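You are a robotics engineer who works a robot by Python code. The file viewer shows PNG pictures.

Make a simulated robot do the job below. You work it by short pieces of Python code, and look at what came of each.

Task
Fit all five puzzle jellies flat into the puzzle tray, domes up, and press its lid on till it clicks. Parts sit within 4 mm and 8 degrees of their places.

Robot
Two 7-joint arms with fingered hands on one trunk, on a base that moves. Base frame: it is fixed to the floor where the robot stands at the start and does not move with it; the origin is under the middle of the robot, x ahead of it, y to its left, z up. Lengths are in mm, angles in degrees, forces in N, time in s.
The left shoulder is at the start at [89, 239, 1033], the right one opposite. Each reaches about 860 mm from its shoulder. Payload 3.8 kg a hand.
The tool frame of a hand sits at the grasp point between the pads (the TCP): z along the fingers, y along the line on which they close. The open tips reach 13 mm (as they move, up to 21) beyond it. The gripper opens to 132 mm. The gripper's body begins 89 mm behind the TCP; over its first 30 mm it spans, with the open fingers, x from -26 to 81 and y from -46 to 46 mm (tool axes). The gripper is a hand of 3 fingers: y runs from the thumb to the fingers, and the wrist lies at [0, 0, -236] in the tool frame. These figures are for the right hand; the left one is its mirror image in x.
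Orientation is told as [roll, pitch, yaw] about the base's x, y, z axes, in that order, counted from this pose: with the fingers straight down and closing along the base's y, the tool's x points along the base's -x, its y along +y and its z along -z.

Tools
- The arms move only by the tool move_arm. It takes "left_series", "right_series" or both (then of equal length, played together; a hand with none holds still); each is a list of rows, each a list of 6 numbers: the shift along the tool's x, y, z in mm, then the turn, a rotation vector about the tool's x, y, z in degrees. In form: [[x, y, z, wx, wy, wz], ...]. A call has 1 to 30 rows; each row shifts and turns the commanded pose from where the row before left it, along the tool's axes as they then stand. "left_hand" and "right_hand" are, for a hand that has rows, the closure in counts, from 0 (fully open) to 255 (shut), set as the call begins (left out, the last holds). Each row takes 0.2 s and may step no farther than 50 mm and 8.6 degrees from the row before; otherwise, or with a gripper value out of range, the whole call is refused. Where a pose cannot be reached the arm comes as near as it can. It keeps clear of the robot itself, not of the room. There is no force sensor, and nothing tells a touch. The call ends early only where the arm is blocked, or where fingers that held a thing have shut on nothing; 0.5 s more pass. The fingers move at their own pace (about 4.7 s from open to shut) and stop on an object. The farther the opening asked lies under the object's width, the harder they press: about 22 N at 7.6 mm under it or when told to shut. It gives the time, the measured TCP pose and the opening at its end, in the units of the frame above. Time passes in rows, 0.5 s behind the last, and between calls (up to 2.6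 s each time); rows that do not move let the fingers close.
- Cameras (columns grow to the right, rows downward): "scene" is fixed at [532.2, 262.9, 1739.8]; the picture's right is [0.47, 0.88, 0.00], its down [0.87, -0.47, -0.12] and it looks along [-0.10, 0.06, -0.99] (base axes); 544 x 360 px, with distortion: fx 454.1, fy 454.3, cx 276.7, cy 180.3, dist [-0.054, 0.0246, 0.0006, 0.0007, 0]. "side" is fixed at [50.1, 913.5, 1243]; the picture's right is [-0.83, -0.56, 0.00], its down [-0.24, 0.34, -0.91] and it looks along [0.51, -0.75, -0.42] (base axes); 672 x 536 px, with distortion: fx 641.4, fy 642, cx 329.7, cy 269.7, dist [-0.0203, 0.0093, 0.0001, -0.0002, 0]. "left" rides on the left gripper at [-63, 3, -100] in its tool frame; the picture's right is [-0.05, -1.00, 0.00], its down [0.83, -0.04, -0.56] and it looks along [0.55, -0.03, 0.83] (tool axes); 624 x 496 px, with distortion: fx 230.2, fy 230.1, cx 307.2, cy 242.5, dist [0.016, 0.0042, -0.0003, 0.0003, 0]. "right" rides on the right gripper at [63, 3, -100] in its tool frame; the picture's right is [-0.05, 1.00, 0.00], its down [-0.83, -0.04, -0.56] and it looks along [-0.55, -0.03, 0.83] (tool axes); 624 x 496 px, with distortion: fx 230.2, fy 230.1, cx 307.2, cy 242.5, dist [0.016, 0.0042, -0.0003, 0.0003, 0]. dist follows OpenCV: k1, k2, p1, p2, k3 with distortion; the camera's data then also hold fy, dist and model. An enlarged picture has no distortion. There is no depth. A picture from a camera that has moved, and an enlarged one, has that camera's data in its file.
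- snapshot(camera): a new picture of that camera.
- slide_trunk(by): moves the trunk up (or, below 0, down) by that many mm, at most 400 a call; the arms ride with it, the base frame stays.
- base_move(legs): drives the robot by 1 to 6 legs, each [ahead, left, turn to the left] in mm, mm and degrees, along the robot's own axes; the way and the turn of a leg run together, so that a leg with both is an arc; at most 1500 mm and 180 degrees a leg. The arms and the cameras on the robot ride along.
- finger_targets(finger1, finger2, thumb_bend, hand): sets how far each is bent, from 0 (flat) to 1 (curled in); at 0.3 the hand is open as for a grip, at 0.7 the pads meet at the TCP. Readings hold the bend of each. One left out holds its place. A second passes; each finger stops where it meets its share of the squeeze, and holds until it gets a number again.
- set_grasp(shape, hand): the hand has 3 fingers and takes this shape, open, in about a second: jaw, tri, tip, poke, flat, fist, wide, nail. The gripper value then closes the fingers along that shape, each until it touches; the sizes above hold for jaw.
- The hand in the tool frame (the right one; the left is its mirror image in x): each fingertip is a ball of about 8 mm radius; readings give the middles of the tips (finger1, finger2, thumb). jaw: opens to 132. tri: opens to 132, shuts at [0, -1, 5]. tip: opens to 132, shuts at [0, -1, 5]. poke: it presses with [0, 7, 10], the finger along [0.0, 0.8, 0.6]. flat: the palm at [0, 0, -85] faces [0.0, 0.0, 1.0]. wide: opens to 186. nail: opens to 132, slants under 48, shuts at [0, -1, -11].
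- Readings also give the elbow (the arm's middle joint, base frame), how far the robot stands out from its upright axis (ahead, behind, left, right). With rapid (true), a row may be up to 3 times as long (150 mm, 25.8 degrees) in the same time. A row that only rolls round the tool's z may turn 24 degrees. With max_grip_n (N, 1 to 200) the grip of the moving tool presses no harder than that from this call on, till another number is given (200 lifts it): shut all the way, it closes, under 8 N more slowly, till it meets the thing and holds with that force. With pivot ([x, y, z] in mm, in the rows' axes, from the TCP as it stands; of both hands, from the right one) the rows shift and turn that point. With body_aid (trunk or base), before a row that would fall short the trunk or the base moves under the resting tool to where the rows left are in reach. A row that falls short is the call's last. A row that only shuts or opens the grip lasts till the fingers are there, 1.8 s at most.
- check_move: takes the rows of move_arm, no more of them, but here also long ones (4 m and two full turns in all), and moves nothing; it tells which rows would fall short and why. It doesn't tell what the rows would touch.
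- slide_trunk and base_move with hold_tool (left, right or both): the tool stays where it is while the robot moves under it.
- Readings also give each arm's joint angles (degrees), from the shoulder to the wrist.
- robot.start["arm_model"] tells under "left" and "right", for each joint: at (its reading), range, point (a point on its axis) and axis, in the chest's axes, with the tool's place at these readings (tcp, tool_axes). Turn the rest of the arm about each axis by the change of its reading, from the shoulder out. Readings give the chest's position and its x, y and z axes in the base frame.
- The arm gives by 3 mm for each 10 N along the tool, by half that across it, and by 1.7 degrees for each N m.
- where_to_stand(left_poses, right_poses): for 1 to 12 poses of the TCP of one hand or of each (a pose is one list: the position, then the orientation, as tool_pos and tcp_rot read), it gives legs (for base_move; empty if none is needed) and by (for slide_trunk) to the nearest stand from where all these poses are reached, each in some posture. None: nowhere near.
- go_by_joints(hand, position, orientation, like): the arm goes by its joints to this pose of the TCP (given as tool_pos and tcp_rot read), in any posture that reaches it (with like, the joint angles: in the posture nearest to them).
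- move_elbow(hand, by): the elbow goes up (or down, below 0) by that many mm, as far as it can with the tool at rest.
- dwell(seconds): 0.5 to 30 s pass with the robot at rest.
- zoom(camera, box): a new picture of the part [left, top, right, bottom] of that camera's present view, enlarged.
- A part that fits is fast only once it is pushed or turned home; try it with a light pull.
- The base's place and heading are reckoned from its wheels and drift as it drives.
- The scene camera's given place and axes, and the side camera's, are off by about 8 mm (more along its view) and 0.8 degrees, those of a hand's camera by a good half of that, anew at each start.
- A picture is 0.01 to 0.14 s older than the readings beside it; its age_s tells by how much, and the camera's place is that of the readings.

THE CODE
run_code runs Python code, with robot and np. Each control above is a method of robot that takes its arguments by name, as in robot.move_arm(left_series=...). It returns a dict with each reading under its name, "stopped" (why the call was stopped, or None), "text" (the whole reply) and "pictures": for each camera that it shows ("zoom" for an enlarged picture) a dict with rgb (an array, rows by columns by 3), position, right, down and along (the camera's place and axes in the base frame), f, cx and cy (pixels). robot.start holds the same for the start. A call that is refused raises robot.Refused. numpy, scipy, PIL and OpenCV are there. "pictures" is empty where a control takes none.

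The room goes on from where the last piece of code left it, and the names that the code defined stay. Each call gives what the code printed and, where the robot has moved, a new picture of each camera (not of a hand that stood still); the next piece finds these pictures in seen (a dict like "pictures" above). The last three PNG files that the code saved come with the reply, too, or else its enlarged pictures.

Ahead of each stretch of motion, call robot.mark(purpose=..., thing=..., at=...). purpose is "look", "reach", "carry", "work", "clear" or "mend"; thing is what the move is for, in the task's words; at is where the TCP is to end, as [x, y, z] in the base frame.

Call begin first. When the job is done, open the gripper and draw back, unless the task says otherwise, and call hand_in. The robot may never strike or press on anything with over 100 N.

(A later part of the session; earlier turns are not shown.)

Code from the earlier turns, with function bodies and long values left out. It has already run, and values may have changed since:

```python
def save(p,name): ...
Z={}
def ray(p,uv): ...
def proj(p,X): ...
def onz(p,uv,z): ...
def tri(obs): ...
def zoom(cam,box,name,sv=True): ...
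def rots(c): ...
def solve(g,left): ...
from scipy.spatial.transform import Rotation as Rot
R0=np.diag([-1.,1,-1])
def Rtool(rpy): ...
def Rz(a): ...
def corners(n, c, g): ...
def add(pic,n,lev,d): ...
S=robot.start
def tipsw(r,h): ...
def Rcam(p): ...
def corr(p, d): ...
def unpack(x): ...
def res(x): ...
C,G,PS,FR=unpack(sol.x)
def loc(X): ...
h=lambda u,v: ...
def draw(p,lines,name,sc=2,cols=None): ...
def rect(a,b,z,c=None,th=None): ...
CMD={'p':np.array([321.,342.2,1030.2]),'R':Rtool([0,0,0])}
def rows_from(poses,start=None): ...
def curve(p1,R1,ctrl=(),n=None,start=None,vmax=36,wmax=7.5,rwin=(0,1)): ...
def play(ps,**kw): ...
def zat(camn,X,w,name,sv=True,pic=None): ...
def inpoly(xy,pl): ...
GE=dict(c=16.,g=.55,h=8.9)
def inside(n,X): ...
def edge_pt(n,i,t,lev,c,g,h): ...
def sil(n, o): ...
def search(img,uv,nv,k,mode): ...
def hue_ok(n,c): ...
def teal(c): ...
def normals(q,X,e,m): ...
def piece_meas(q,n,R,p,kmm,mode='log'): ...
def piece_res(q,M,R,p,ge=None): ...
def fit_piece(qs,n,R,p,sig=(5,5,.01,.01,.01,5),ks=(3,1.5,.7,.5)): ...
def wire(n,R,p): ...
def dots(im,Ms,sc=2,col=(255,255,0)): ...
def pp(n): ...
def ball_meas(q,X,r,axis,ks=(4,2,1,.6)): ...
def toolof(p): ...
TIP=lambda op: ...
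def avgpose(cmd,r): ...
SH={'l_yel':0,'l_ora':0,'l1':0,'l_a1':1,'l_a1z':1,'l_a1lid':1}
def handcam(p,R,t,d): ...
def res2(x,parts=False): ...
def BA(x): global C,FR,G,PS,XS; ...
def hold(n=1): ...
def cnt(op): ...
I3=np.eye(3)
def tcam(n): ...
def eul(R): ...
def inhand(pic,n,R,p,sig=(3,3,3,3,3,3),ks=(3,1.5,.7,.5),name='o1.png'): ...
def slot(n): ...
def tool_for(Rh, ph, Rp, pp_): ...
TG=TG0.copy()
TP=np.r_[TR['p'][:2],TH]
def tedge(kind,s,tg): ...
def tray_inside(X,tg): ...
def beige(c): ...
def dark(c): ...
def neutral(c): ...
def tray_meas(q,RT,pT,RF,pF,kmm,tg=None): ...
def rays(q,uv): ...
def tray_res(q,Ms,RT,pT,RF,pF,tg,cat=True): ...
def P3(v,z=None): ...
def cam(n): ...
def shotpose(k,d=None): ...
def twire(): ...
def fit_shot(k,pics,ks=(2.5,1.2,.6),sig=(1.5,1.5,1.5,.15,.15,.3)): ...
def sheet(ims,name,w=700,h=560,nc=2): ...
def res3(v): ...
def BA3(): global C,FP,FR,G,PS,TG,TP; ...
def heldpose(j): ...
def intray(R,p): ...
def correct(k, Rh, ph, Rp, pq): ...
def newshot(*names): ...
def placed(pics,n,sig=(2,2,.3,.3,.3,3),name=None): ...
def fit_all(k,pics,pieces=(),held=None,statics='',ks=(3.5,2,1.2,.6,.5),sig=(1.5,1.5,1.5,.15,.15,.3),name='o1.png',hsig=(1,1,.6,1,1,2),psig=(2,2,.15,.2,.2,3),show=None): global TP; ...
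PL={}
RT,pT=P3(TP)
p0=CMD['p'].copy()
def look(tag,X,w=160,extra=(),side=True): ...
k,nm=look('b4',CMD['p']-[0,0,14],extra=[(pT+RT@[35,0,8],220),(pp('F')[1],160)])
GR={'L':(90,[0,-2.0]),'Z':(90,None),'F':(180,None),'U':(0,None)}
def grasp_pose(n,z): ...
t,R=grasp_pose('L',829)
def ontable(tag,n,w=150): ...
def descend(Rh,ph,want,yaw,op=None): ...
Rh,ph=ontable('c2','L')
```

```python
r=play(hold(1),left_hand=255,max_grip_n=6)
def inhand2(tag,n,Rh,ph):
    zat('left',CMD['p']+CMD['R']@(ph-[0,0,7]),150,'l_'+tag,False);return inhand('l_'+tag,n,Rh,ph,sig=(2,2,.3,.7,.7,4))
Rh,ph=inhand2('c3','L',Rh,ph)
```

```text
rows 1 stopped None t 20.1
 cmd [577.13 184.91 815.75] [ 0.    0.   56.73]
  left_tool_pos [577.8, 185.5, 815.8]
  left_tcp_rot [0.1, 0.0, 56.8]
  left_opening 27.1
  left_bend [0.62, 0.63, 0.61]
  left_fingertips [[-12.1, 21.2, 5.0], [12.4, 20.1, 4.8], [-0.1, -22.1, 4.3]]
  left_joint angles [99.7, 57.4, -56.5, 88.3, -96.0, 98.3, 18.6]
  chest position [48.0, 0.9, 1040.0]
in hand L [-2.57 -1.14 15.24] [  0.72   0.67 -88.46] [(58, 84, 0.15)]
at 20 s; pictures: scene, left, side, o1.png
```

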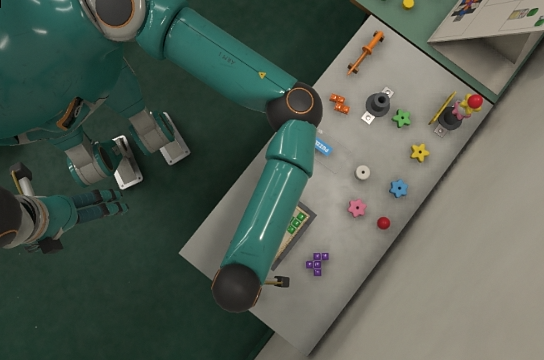

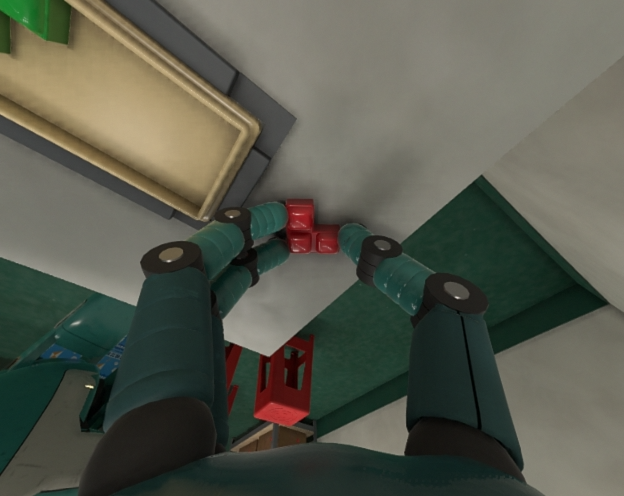

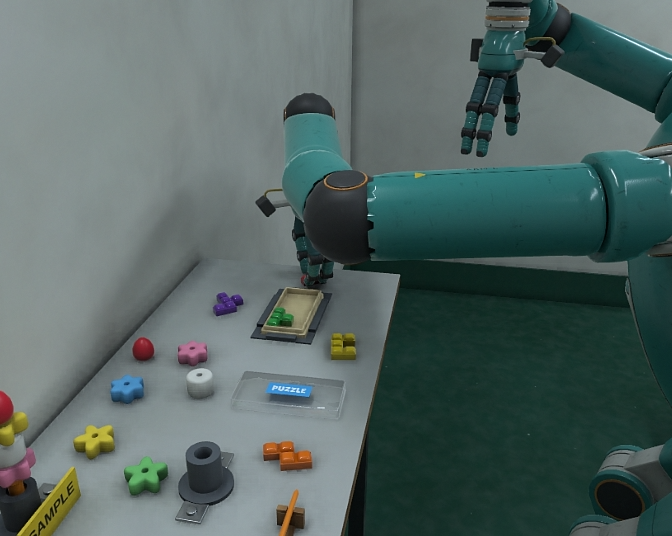

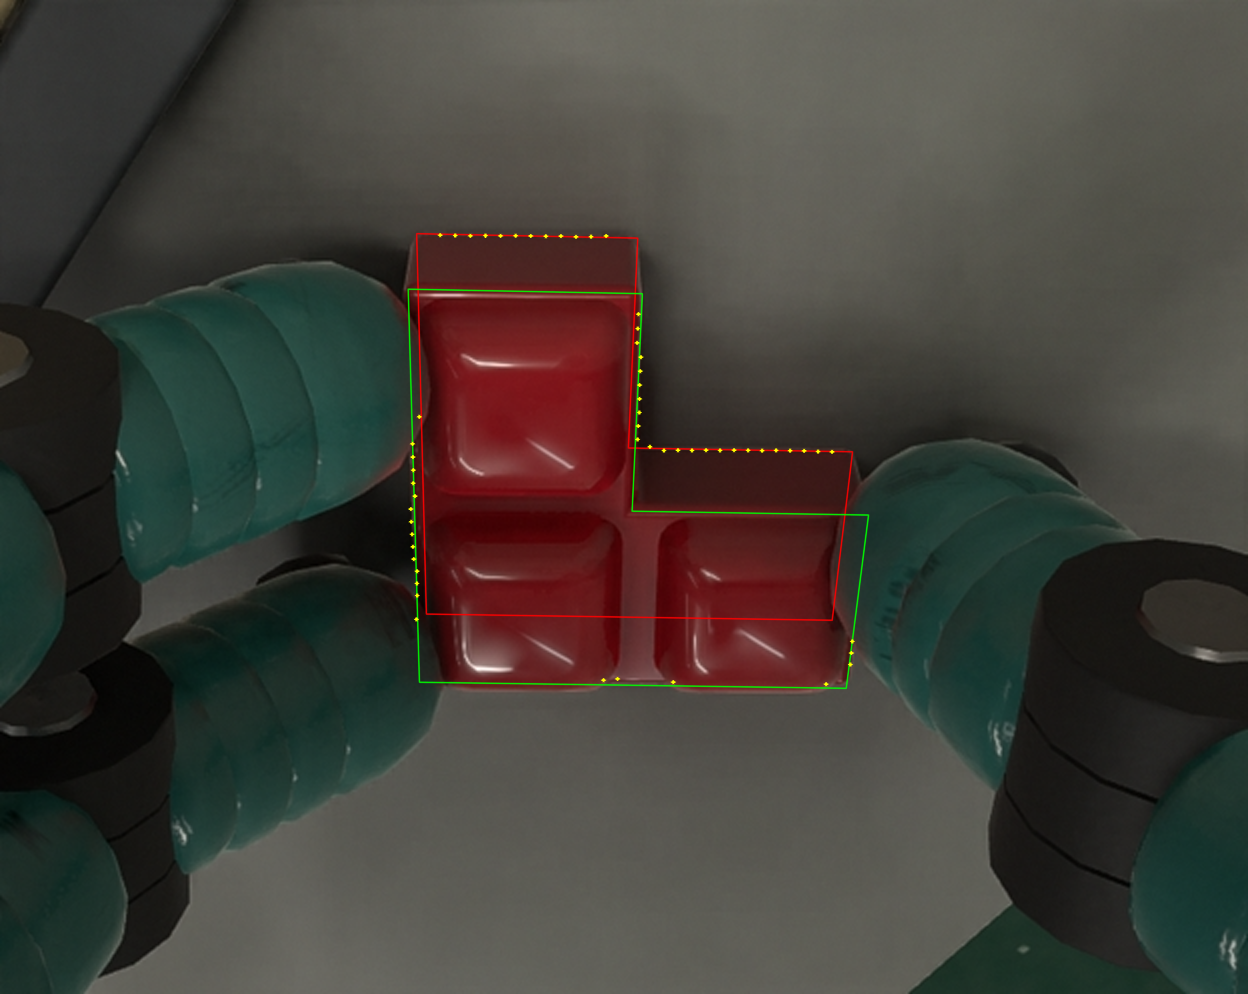

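```python
def tool_for(Rh,ph,Rp,pq):
    RT,pT=P3(TP);R=RT@Rp@Rh.T;return pT+RT@pq-R@ph,R
def flat(Rh): return R0@Rz(eul(R0@Rh)[2])
Rh=flat(Rh)
t,R=tool_for(Rh,ph,I3,slot('L')+[0,0,21])
robot.mark(purpose='carry',thing='red puzzle jelly',at=list(map(float,t-[0,0,10.5])))
r=play(curve(t,R,ctrl=[CMD['p']+[0,0,45],CMD['p']+[0,0,60],t+[0,0,45]],vmax=26,rwin=(.12,.95)))
RT,pT=P3(TP)
k,nm=look('c4',CMD['p']-[0,0,14],extra=[(pT+RT@[35,0,8],240)])
Rh,ph=fit_all(k,nm,'T',held=('L',Rh,ph))
```

```text
rows 11 stopped None t 22.8
 cmd [507.49 321.9  837.21] [ 0.    0.   21.87]
  left_tool_pos [508.1, 321.6, 838.1]
  left_tcp_rot [0.0, 0.2, 21.8]
  left_opening 26.7
  left_bend [0.62, 0.63, 0.61]
  left_fingertips [[-12.1, 21.2, 5.0], [12.4, 20.1, 4.8], [-0.1, -22.1, 4.3]]
  left_joint angles [87.9, 83.0, -48.7, 104.7, -87.4, 95.0, -24.6]
  chest position [47.9, 0.9, 1040.0]
shot [ 1.07 -0.11  0.84 -0.04  0.   -0.21] actual-cmd [ 1.37 -0.26  1.29] tray in fixture [ 0.11 -0.01] 0.01 rms 0.36 690
  T [-0.23 -0.37  3.93] [-0.03 -0.   -0.15] [24, 6, 44]
  L [ 0.89  0.94 21.61] [ 0.11  0.66 -0.94] [34, 0, 14]
  in hand [-2.57 -1.13 15.92] [  0.23   0.7  -89.26]
at 23 s; pictures: scene, left, side, o1.png
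```

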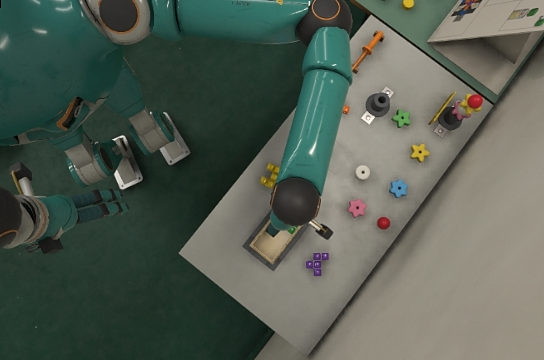

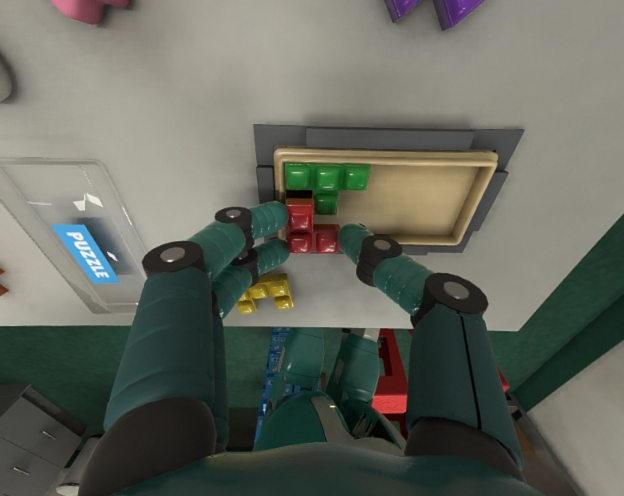

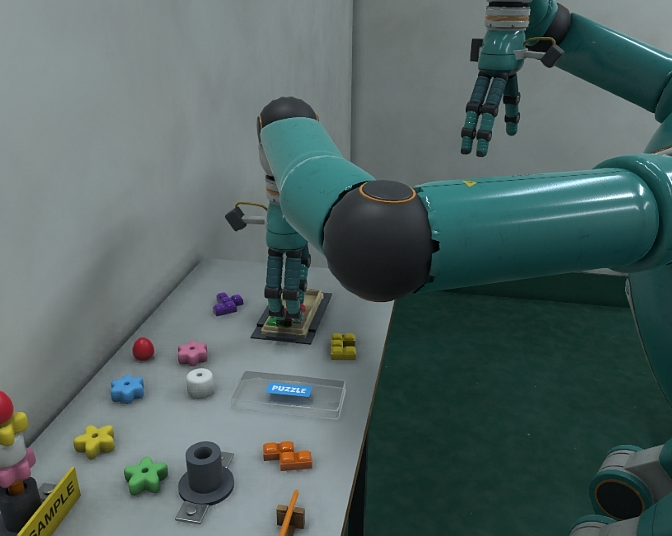

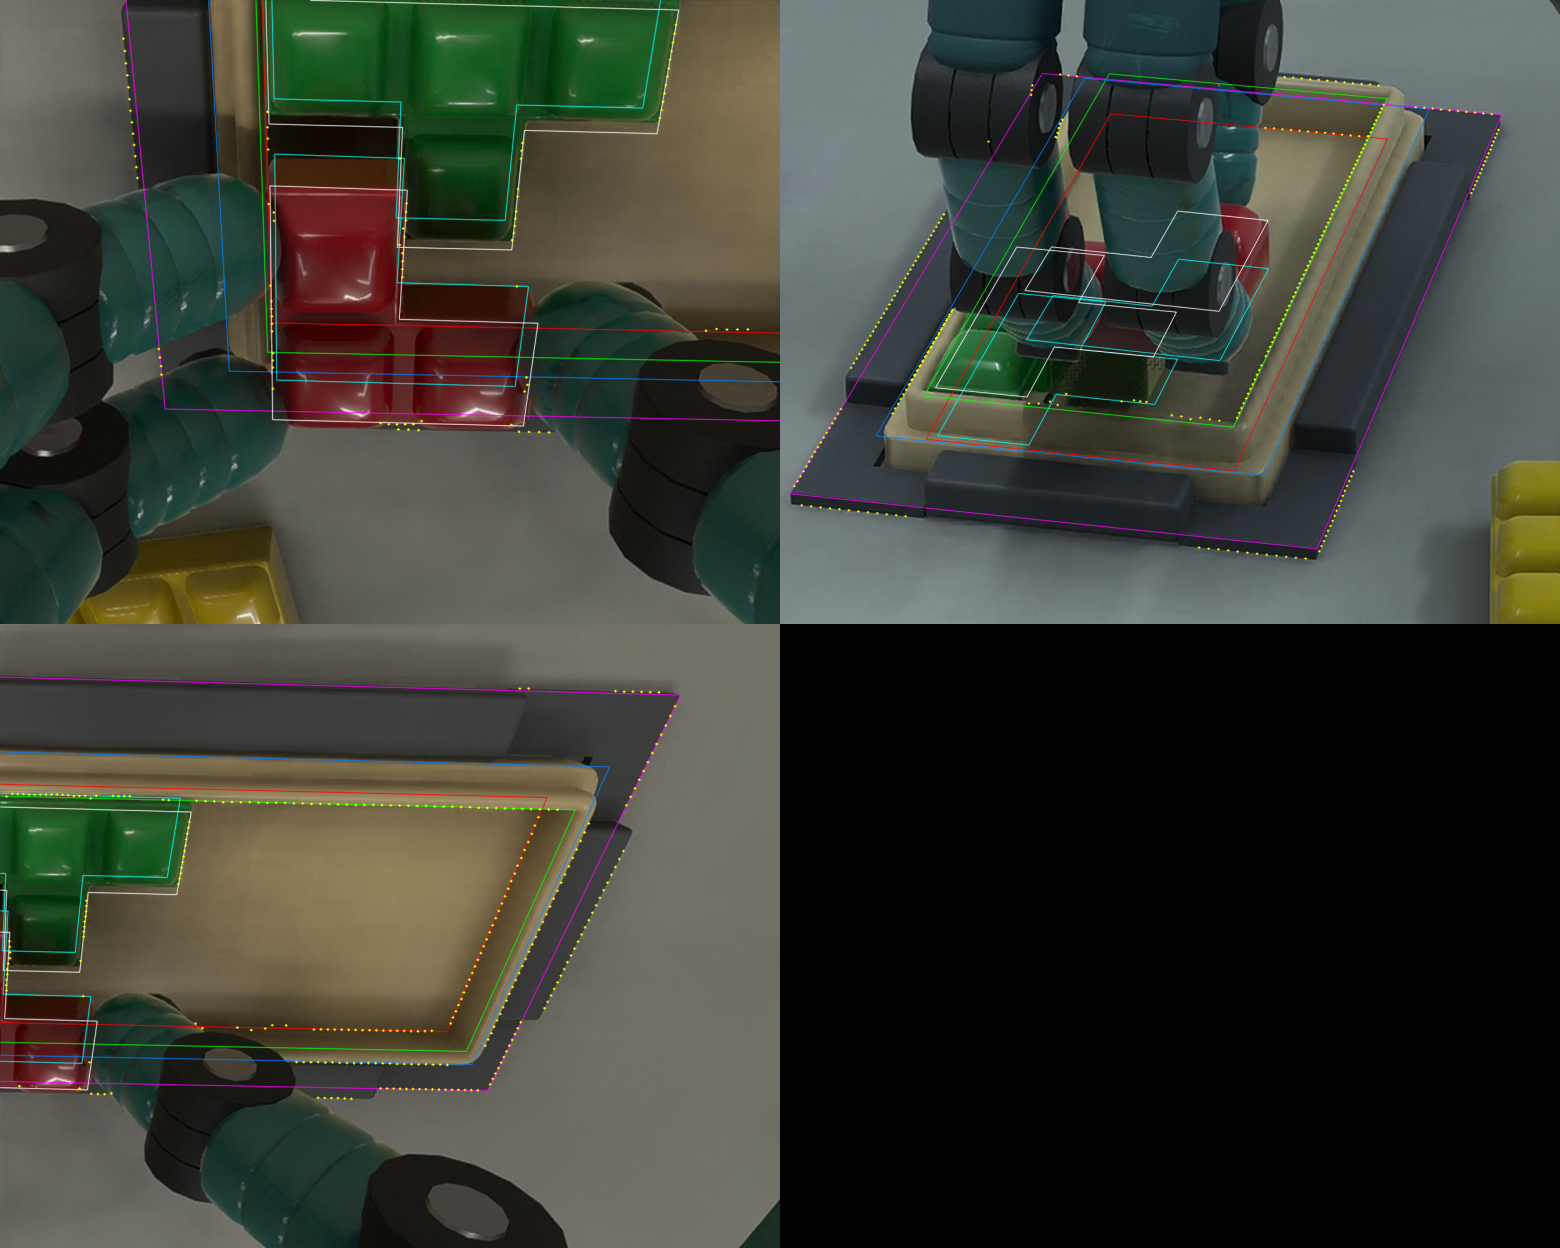

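```python
def hue_ok(n,c):
    r,g,b=(c+2).T
    return {'T':(g>1.08*r)&(g>1.25*b),'L':(r>1.55*g)&(r>1.6*b),'Z':(r>1.45*g)&(r>2*b),'F':(b>1.1*g)&(r>1.08*g),'U':(g>2*b)&(r>2*b)&(r<1.4*g)}[n]
def piece_meas(q,n,R,p,kmm,mode='log'):
    s=sil(n,R.T@(q['position']-p));i,t,lev,e,m=[np.array(a) for a in zip(*s)]
    X=edge_pt(n,i,t,lev,GE['c'],GE['g'],GE['h'])@R.T+p;uv,nv=normals(q,X,e@R.T,m@R.T)
    scl=q['f']/((p-q['position'])@q['along'])
    w,gr,ok,ci,co=search(q['rgb'],uv,nv,max(kmm*scl,2.5),mode)
    ok&=(gr>2.)&~teal(co)&~teal(ci)&hue_ok(n,ci)&~hue_ok(n,co)
    RT,pT=P3(TP);v=q['position']-X;v/=np.linalg.norm(v,axis=1)[:,None]
    Y=((X+.7*(m@R.T))[:,None]+v[:,None]*np.arange(0,40,.5)[None,:,None]-pT)@RT
    ok&=~tray_inside(Y,TG).any(1)
    for o,(Ro,po) in list(PL.items())+list(OCC.items()):
        if o!=n: ok&=~inside(o,(Y-po)@Ro).any(1)
    return dict(i=i[ok],t=t[ok],lev=lev[ok],uv=w[ok],nv=nv[ok],scl=scl,n=n,tot=len(ok))
OCC={'L':(I3,slot('L')+[.9,.9,21.6])}
PL['T']=(Rz(.26),slot('T')+[-.36,.87,3.9])
zat('left',pT+RT@[-35,0,20],110,'l_c4z',False);SH['l_c4z']=k
Rh,ph=fit_all(k,['l_c4z']+nm,'T',held=('L',flat(Rh),np.array([-2.57,-1.14,15.24])),hsig=(1,1,.4,.7,.7,2),show=1)
```

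```text
shot [ 1.    0.02  0.66 -0.18 -0.03 -0.19] actual-cmd [ 1.31 -0.13  1.11] tray in fixture [ 0.08 -0.  ] 0.02 rms 0.35 866
  T [-0.34  0.95  3.99] [0.03 0.   0.08] [48, 53, 9, 34]
  L [ 0.85  0.74 21.42] [ 0.33  0.44 -0.54] [48, 59, 7, 29]
  in hand [-2.39 -1.17 15.93] [  0.47   0.62 -88.87]
at 23 s; pictures: o1.png
```

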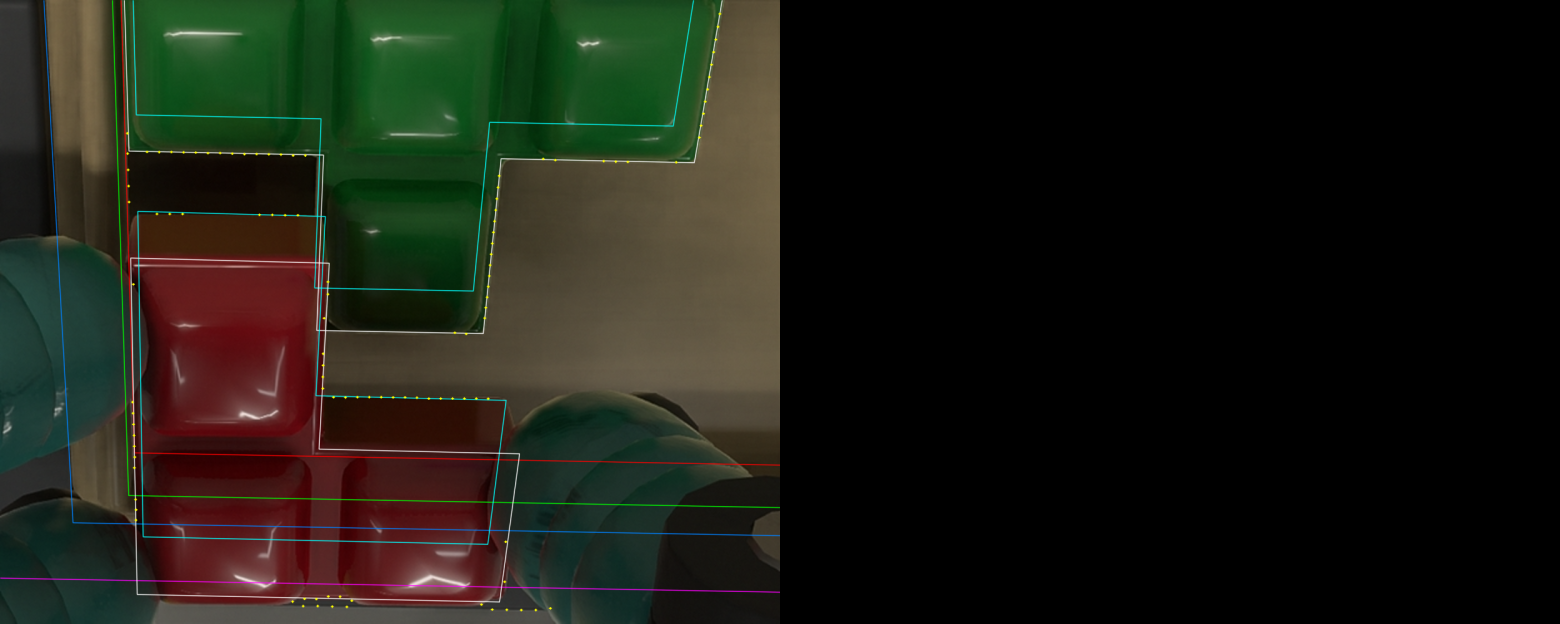

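```python
def lower(n,k,Rh,ph,off,yaw=0,tilt=None):
    Rs,ts=shotpose(k);e=eul(intray(Rs@Rh,ts)[0]);e[2]=yaw
    if tilt is not None: e[:2]=tilt
    t,R=correct(k,Rh,ph,Rot.from_euler('xyz',e,degrees=True).as_matrix(),slot(n)+off)
    return play(curve(t,R,ctrl=[t+[0,0,.8*(CMD['p'][2]-t[2])]],vmax=5))
r=lower('L',k,Rh,ph,[-.2,.5,10.])
OCC={'L':(I3,slot('L')+[-.2,.5,10])}
k,nm=look('c5',CMD['p']-[0,0,14]+RT@[5,10,0],130,extra=[(pT+RT@[35,0,8],240)])
Rh,ph=fit_all(k,nm,'T',held=('L',Rh,ph),hsig=(1,1,.3,.7,.7,2),show=2)
```

```text
rows 4 stopped None t 23.9
 cmd [506.85 322.74 825.79] [ 0.    0.   22.42]
  left_tool_pos [507.5, 322.6, 827.1]
  left_tcp_rot [-0.1, 0.2, 22.4]
  left_opening 26.7
  left_bend [0.62, 0.63, 0.61]
  left_fingertips [[-12.1, 21.2, 5.0], [12.4, 20.1, 4.8], [-0.1, -22.1, 4.3]]
  left_joint angles [88.0, 83.6, -50.8, 105.2, -87.6, 93.0, -24.0]
  chest position [48.8, 0.3, 1039.1]
shot [ 0.37 -0.42  0.81 -0.07  0.02 -0.22] actual-cmd [ 0.7  -0.49  1.46] tray in fixture [0.05 0.01] 0.03 rms 0.34 629
  T [-0.11  0.98  3.83] [0.02 0.04 0.39] [43, 1, 27]
  L [ 0.09 -0.11 10.37] [ 0.26  0.63 -0.47] [20, 0, 7]
  in hand [-2.49 -1.37 15.92] [  0.41   0.73 -89.32]
at 24 s; pictures: scene, left, side, o1.png
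```

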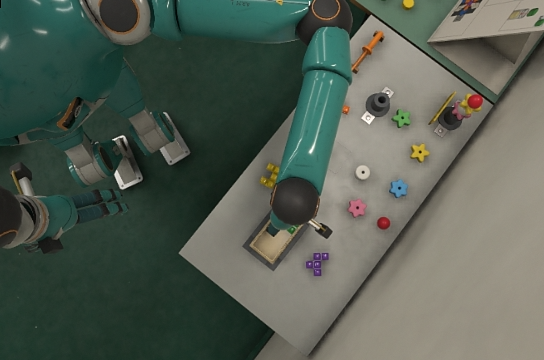

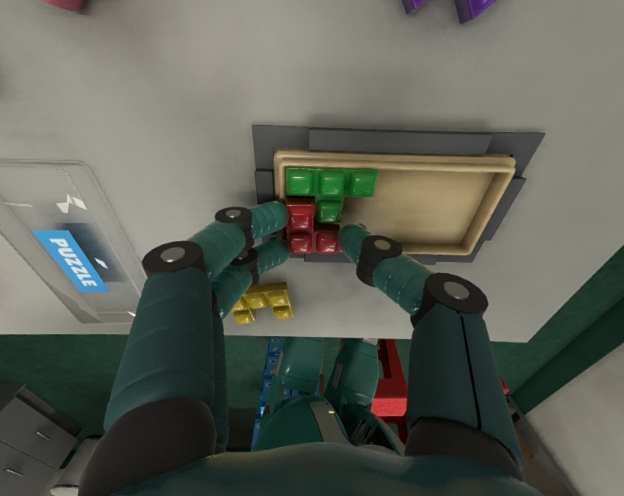

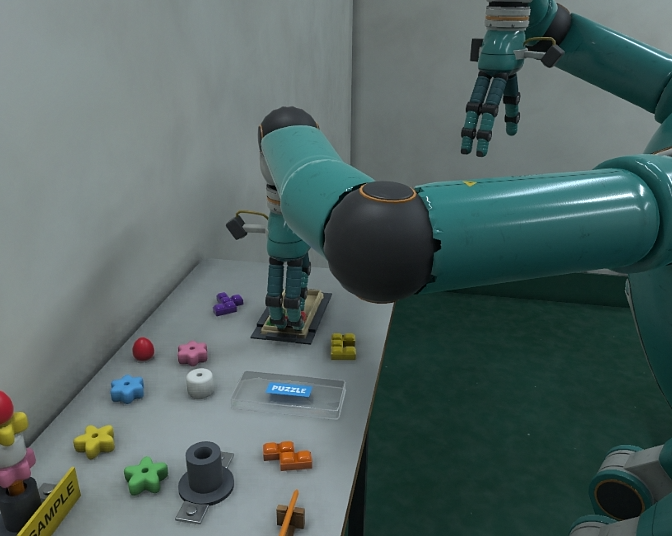

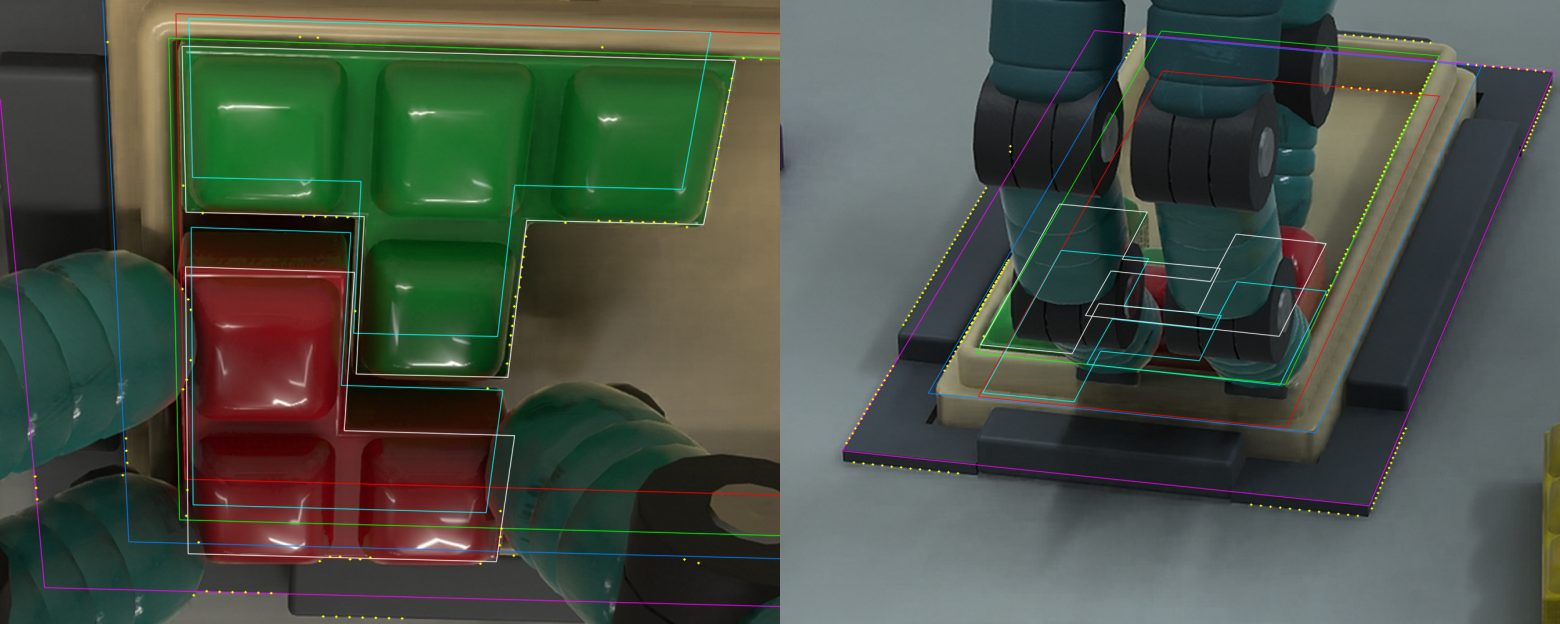

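```python
robot.mark(purpose='clear',thing='red puzzle jelly',at=list(map(float,CMD['p'])))
r=play(hold(1),left_hand=cnt(35))
OCC={}
k,nm=look('c6',CMD['p']-[0,0,14]+RT@[5,10,0],130,extra=[(pT+RT@[35,0,8],240)])
fit_all(k,nm,'TL',show=2);save(Z['l_c6'],'o2.png')
```

```text
rows 1 stopped None t 24.9
 cmd [506.85 322.74 825.79] [ 0.    0.   22.42]
  left_tool_pos [507.6, 322.5, 827.1]
  left_tcp_rot [-0.1, 0.2, 22.4]
  left_opening 34.8
  left_bend [0.6, 0.59, 0.6]
  left_fingertips [[-12.3, 24.8, 4.7], [12.1, 24.7, 4.5], [0.8, -26.0, 4.4]]
  left_joint angles [88.0, 83.6, -50.7, 105.2, -87.6, 92.9, -24.0]
  chest position [48.7, 0.3, 1039.1]
shot [ 0.49 -0.41  0.56 -0.12  0.02 -0.23] actual-cmd [ 0.86 -0.53  1.22] tray in fixture [ 0.05 -0.02] 0.06 rms 0.34 703
  T [-0.06  1.01  3.8 ] [0.01 0.   0.42] [51, 1, 27]
  L [0.62 0.03 3.88] [-0.03 -0.01  2.46] [37, 0, 11]
at 25 s; pictures: scene, left, side, o1.png, o2.png
```

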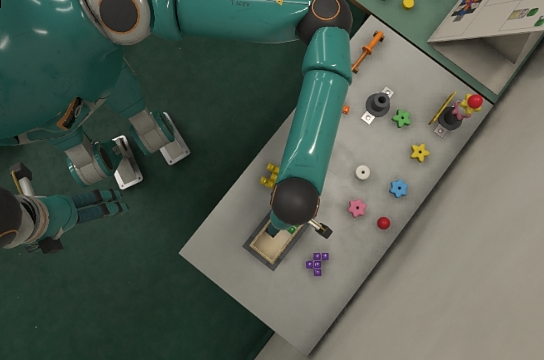

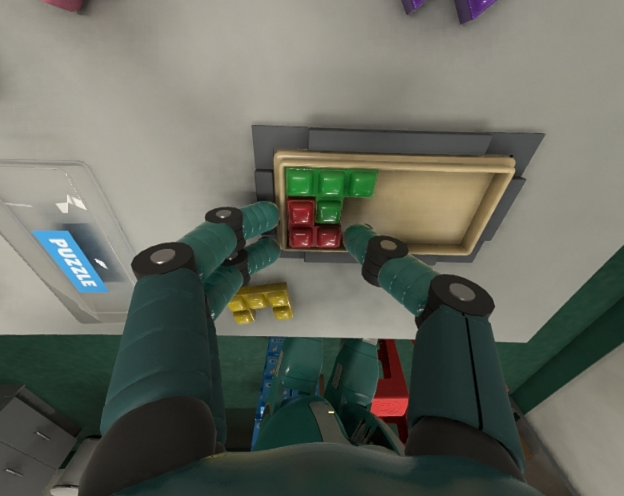

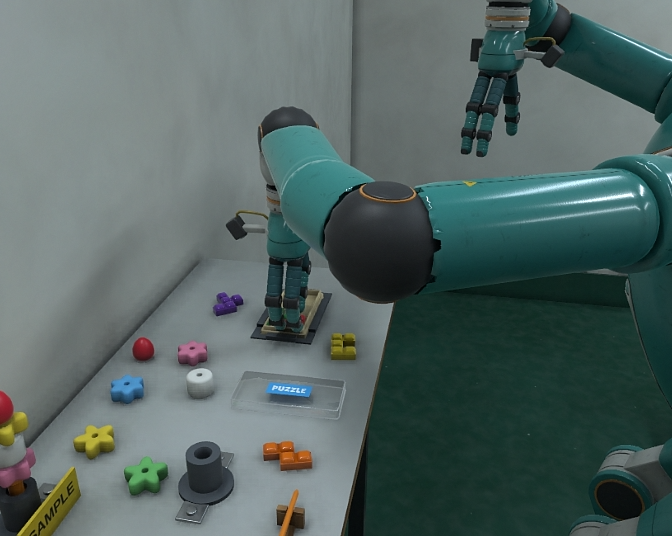

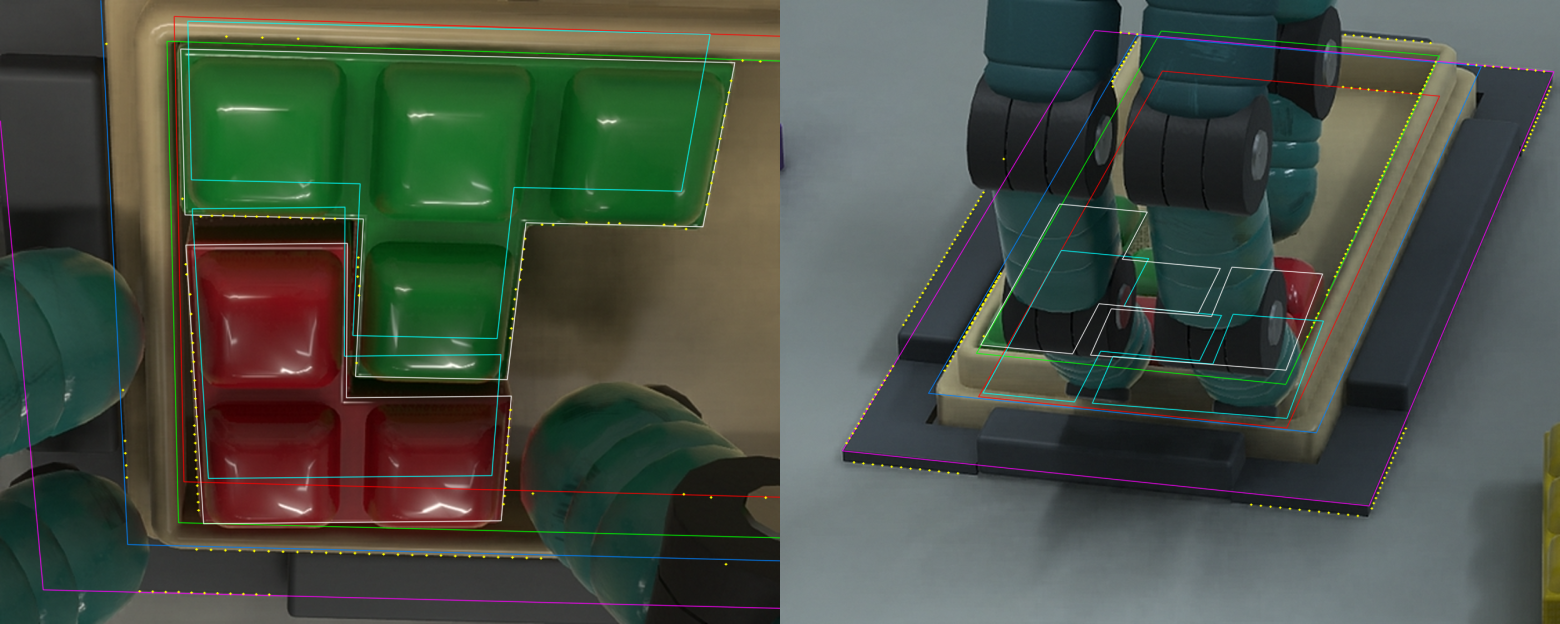

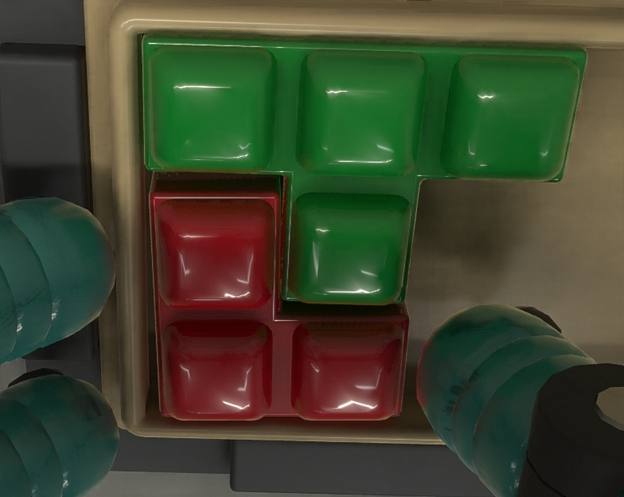

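```python
sc=corr(S['pictures']['scene'],C[0]);sd_=corr(S['pictures']['side'],C[1])
print('stick tip',tri([(sc,(349,75)),(sd_,(297,490))]),'rest',onz(sc,(353,67),815))
PS0={n:v.copy() for n,v in PS.items()}
PS['Z'][2]-=180;GR['Z']=(90,[0,-6.0])
t,R=grasp_pose('Z',829);print(t,eul(R@R0),t+R@[12,46,-11],t+R@[-12,46,-11])
t2,R2=tool_for(R0@Rz(-90),np.array([-6,0,15.2]),Rot.from_euler('y',12,degrees=True).as_matrix(),slot('Z')+[2,0,11])
print(t2,eul(R2@R0));print(robot.check_move(left_series=rows_from([(t,R),(t2,R2)]))['text'])
```

```text
stick tip (array([314.37, 573.34, 820.07]), [1.7, 1.7]) rest [302.97 592.54 815.  ]
[353.67 525.31 829.  ] [ 0.    0.   41.24] [314.32 551.99 840.  ] [332.37 567.81 840.  ]
[526.94 288.67 826.83] [12.    0.   23.36]
every row is in reach
left fingertips at the last pose, as now bent (base frame): [[528.0, 317.0, 827.0], [506.0, 307.0, 827.0], [537.0, 266.0, 818.0]]
at 25 s; pictures: scene, side
```

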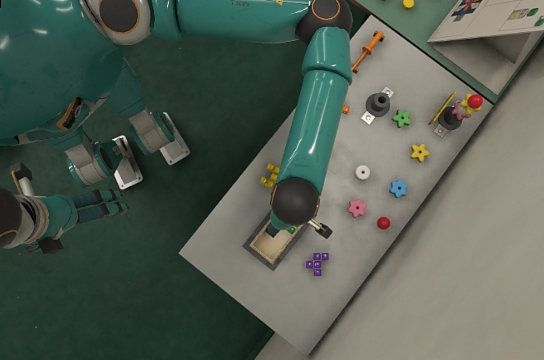

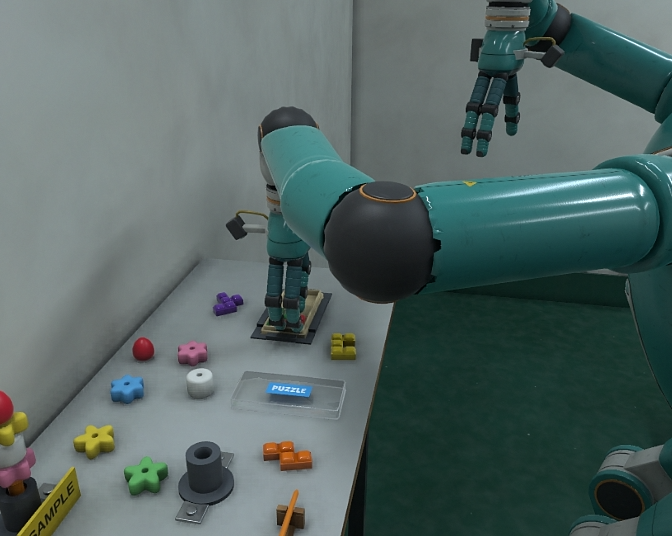

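```python
Rs,ts=shotpose(1)
for uv,xx in (((138,272),21),((70,118),22)):
    o,d=ray(cam('d_a1'),uv);o=Rs.T@(o-ts);d=Rs.T@d;print(o+d*(xx-o[0])/d[0])
zat('side',[320,565,815],112,'d_st');zat('scene',[320,565,815],90,'s_st');
```

```text
[ 21.    44.43 -12.5 ]
[ 22.    52.18 -45.88]
at 25 s; pictures: d_st.png, s_st.png
```

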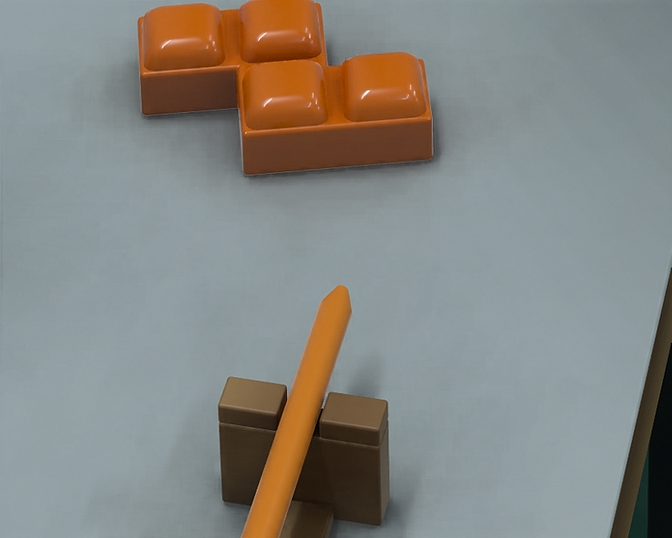

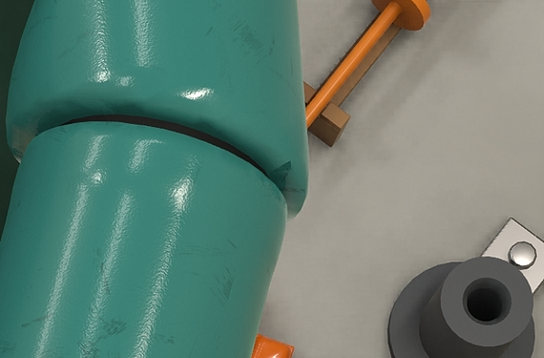

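```python
t,R=grasp_pose('Z',830)
robot.mark(purpose='reach',thing='orange puzzle jelly',at=[float(t[0]),float(t[1]),815.5])
r=play(curve(t,R,ctrl=[CMD['p']+[0,0,40],CMD['p']+[0,0,50],t+[0,0,55],t+[0,0,30]],vmax=34,rwin=(.1,.9)),left_hand=cnt(39))
Rh,ph=ontable('e1','Z');zat('side',[335,548,820],112,'d_e1');
```

```text
rows 13 stopped None t 27.9
 cmd [353.67 525.31 830.  ] [ 0.    0.   41.24]
  left_tool_pos [354.6, 525.1, 829.4]
  left_tcp_rot [0.0, 0.3, 41.0]
  left_opening 38.4
  left_bend [0.58, 0.58, 0.59]
  left_fingertips [[-11.2, 27.0, 5.2], [12.3, 27.3, 5.5], [-1.0, -27.9, 3.7]]
  left_joint angles [74.1, 128.1, -66.8, 112.9, -66.9, 64.7, -43.5]
  chest position [49.4, -1.0, 1041.4]
in hand Z [-5.81  1.   29.62] [  0.13  -0.32 -89.71] [(107, 125, 0.11)]
 expected [-5.79  0.4  28.72] [  0.15  -0.   -89.88]
at 28 s; pictures: scene, left, side, o1.png, d_e1.png
```

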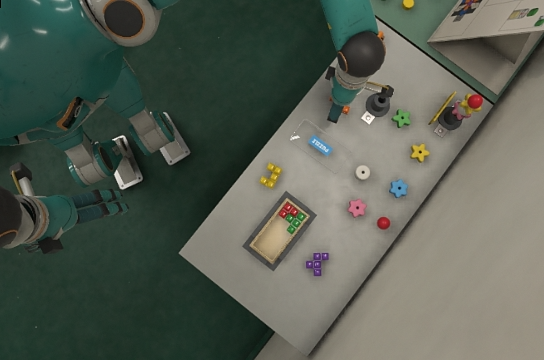

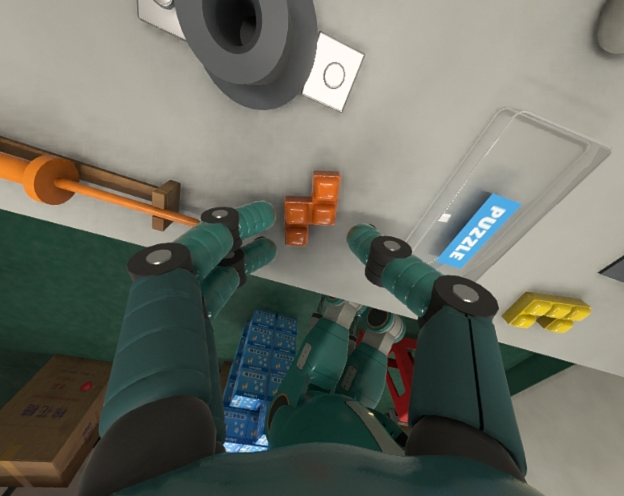

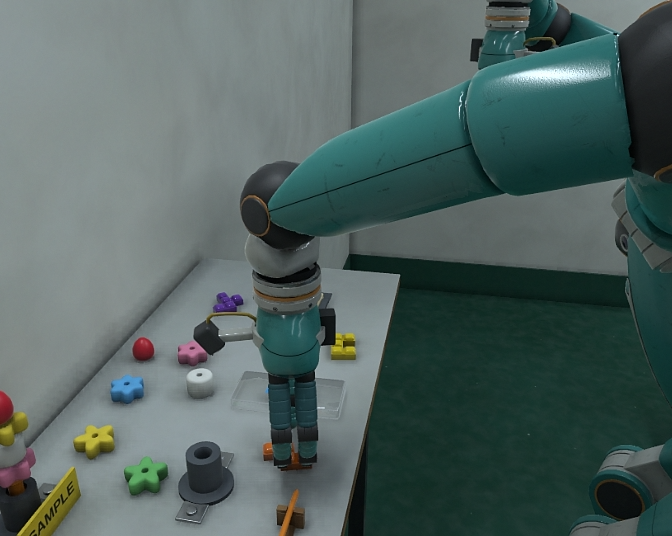

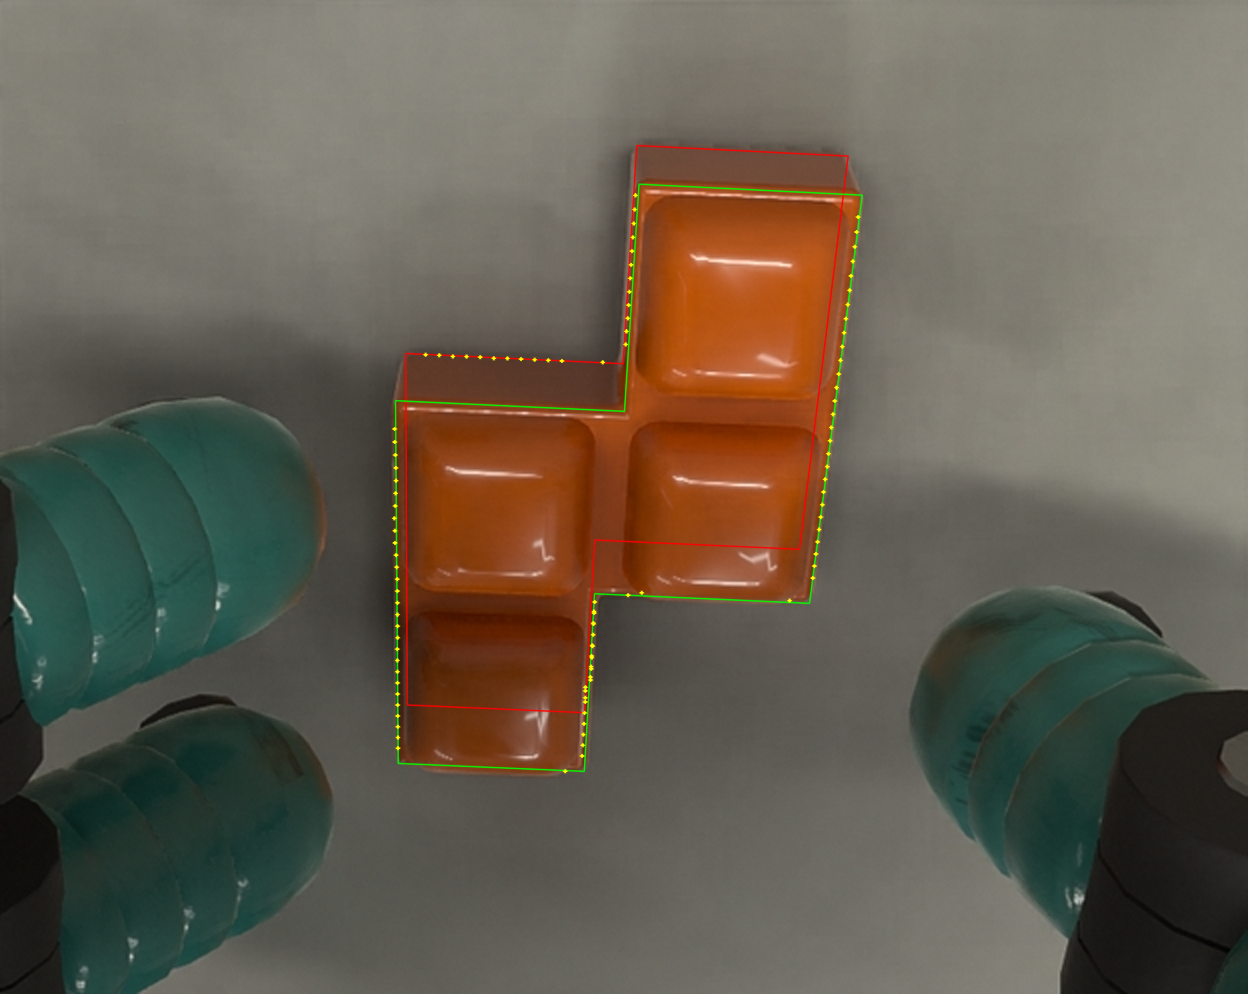

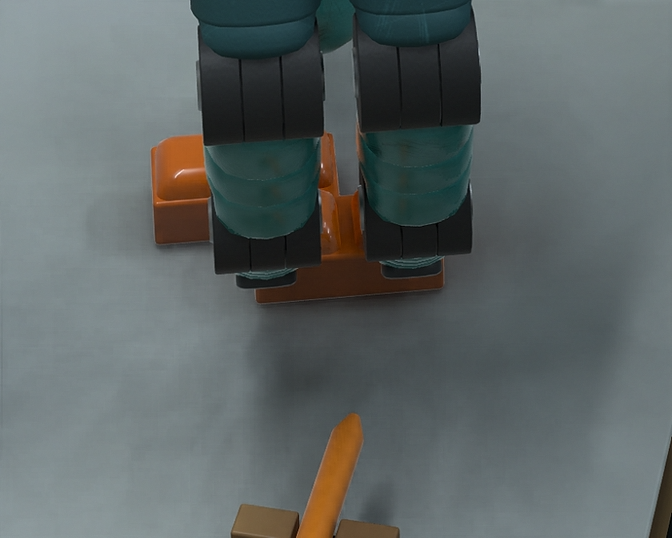

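```python
r=descend(Rh,ph,[-5.9,0,15.0],-90)
Rh,ph=ontable('e2','Z')
if abs(ph[0]+5.9)<.9:
    r=play(hold(1),left_hand=255,max_grip_n=6);Rh,ph=inhand2('e3','Z',Rh,ph)
```

```text
rows 4 stopped None t 29.1
 cmd [352.94 526.   815.38] [ 0.    0.   41.53]
  left_tool_pos [354.1, 525.8, 815.2]
  left_tcp_rot [0.2, -0.2, 41.4]
  left_opening 38.4
  left_bend [0.58, 0.58, 0.59]
  left_fingertips [[-11.2, 27.0, 5.2], [12.3, 27.3, 5.5], [-1.0, -27.9, 3.7]]
  left_joint angles [72.9, 127.3, -67.9, 113.6, -68.6, 61.9, -42.1]
  chest position [49.4, -1.0, 1041.4]
in hand Z [-5.73 -0.28 14.24] [ -0.11  -0.19 -90.32] [(99, 115, 0.16)]
 expected [-5.7  -0.59 14.33] [ -0.1   -0.1  -90.22]
rows 1 stopped None t 30.3
 cmd [352.94 526.   815.38] [ 0.    0.   41.53]
  left_tool_pos [354.1, 525.8, 815.3]
  left_tcp_rot [0.2, -0.2, 41.4]
  left_opening 27.4
  left_bend [0.62, 0.62, 0.62]
  left_fingertips [[-11.6, 21.9, 4.9], [11.9, 21.7, 4.8], [0.1, -22.6, 4.4]]
  left_joint angles [72.9, 127.3, -67.9, 113.6, -68.6, 61.9, -42.1]
  chest position [49.4, -1.0, 1041.4]
in hand Z [-5.85 -0.16 14.  ] [ -0.2   -2.51 -90.03] [(97, 136, 0.13)]
at 30 s; pictures: scene, left, side, o1.png
```

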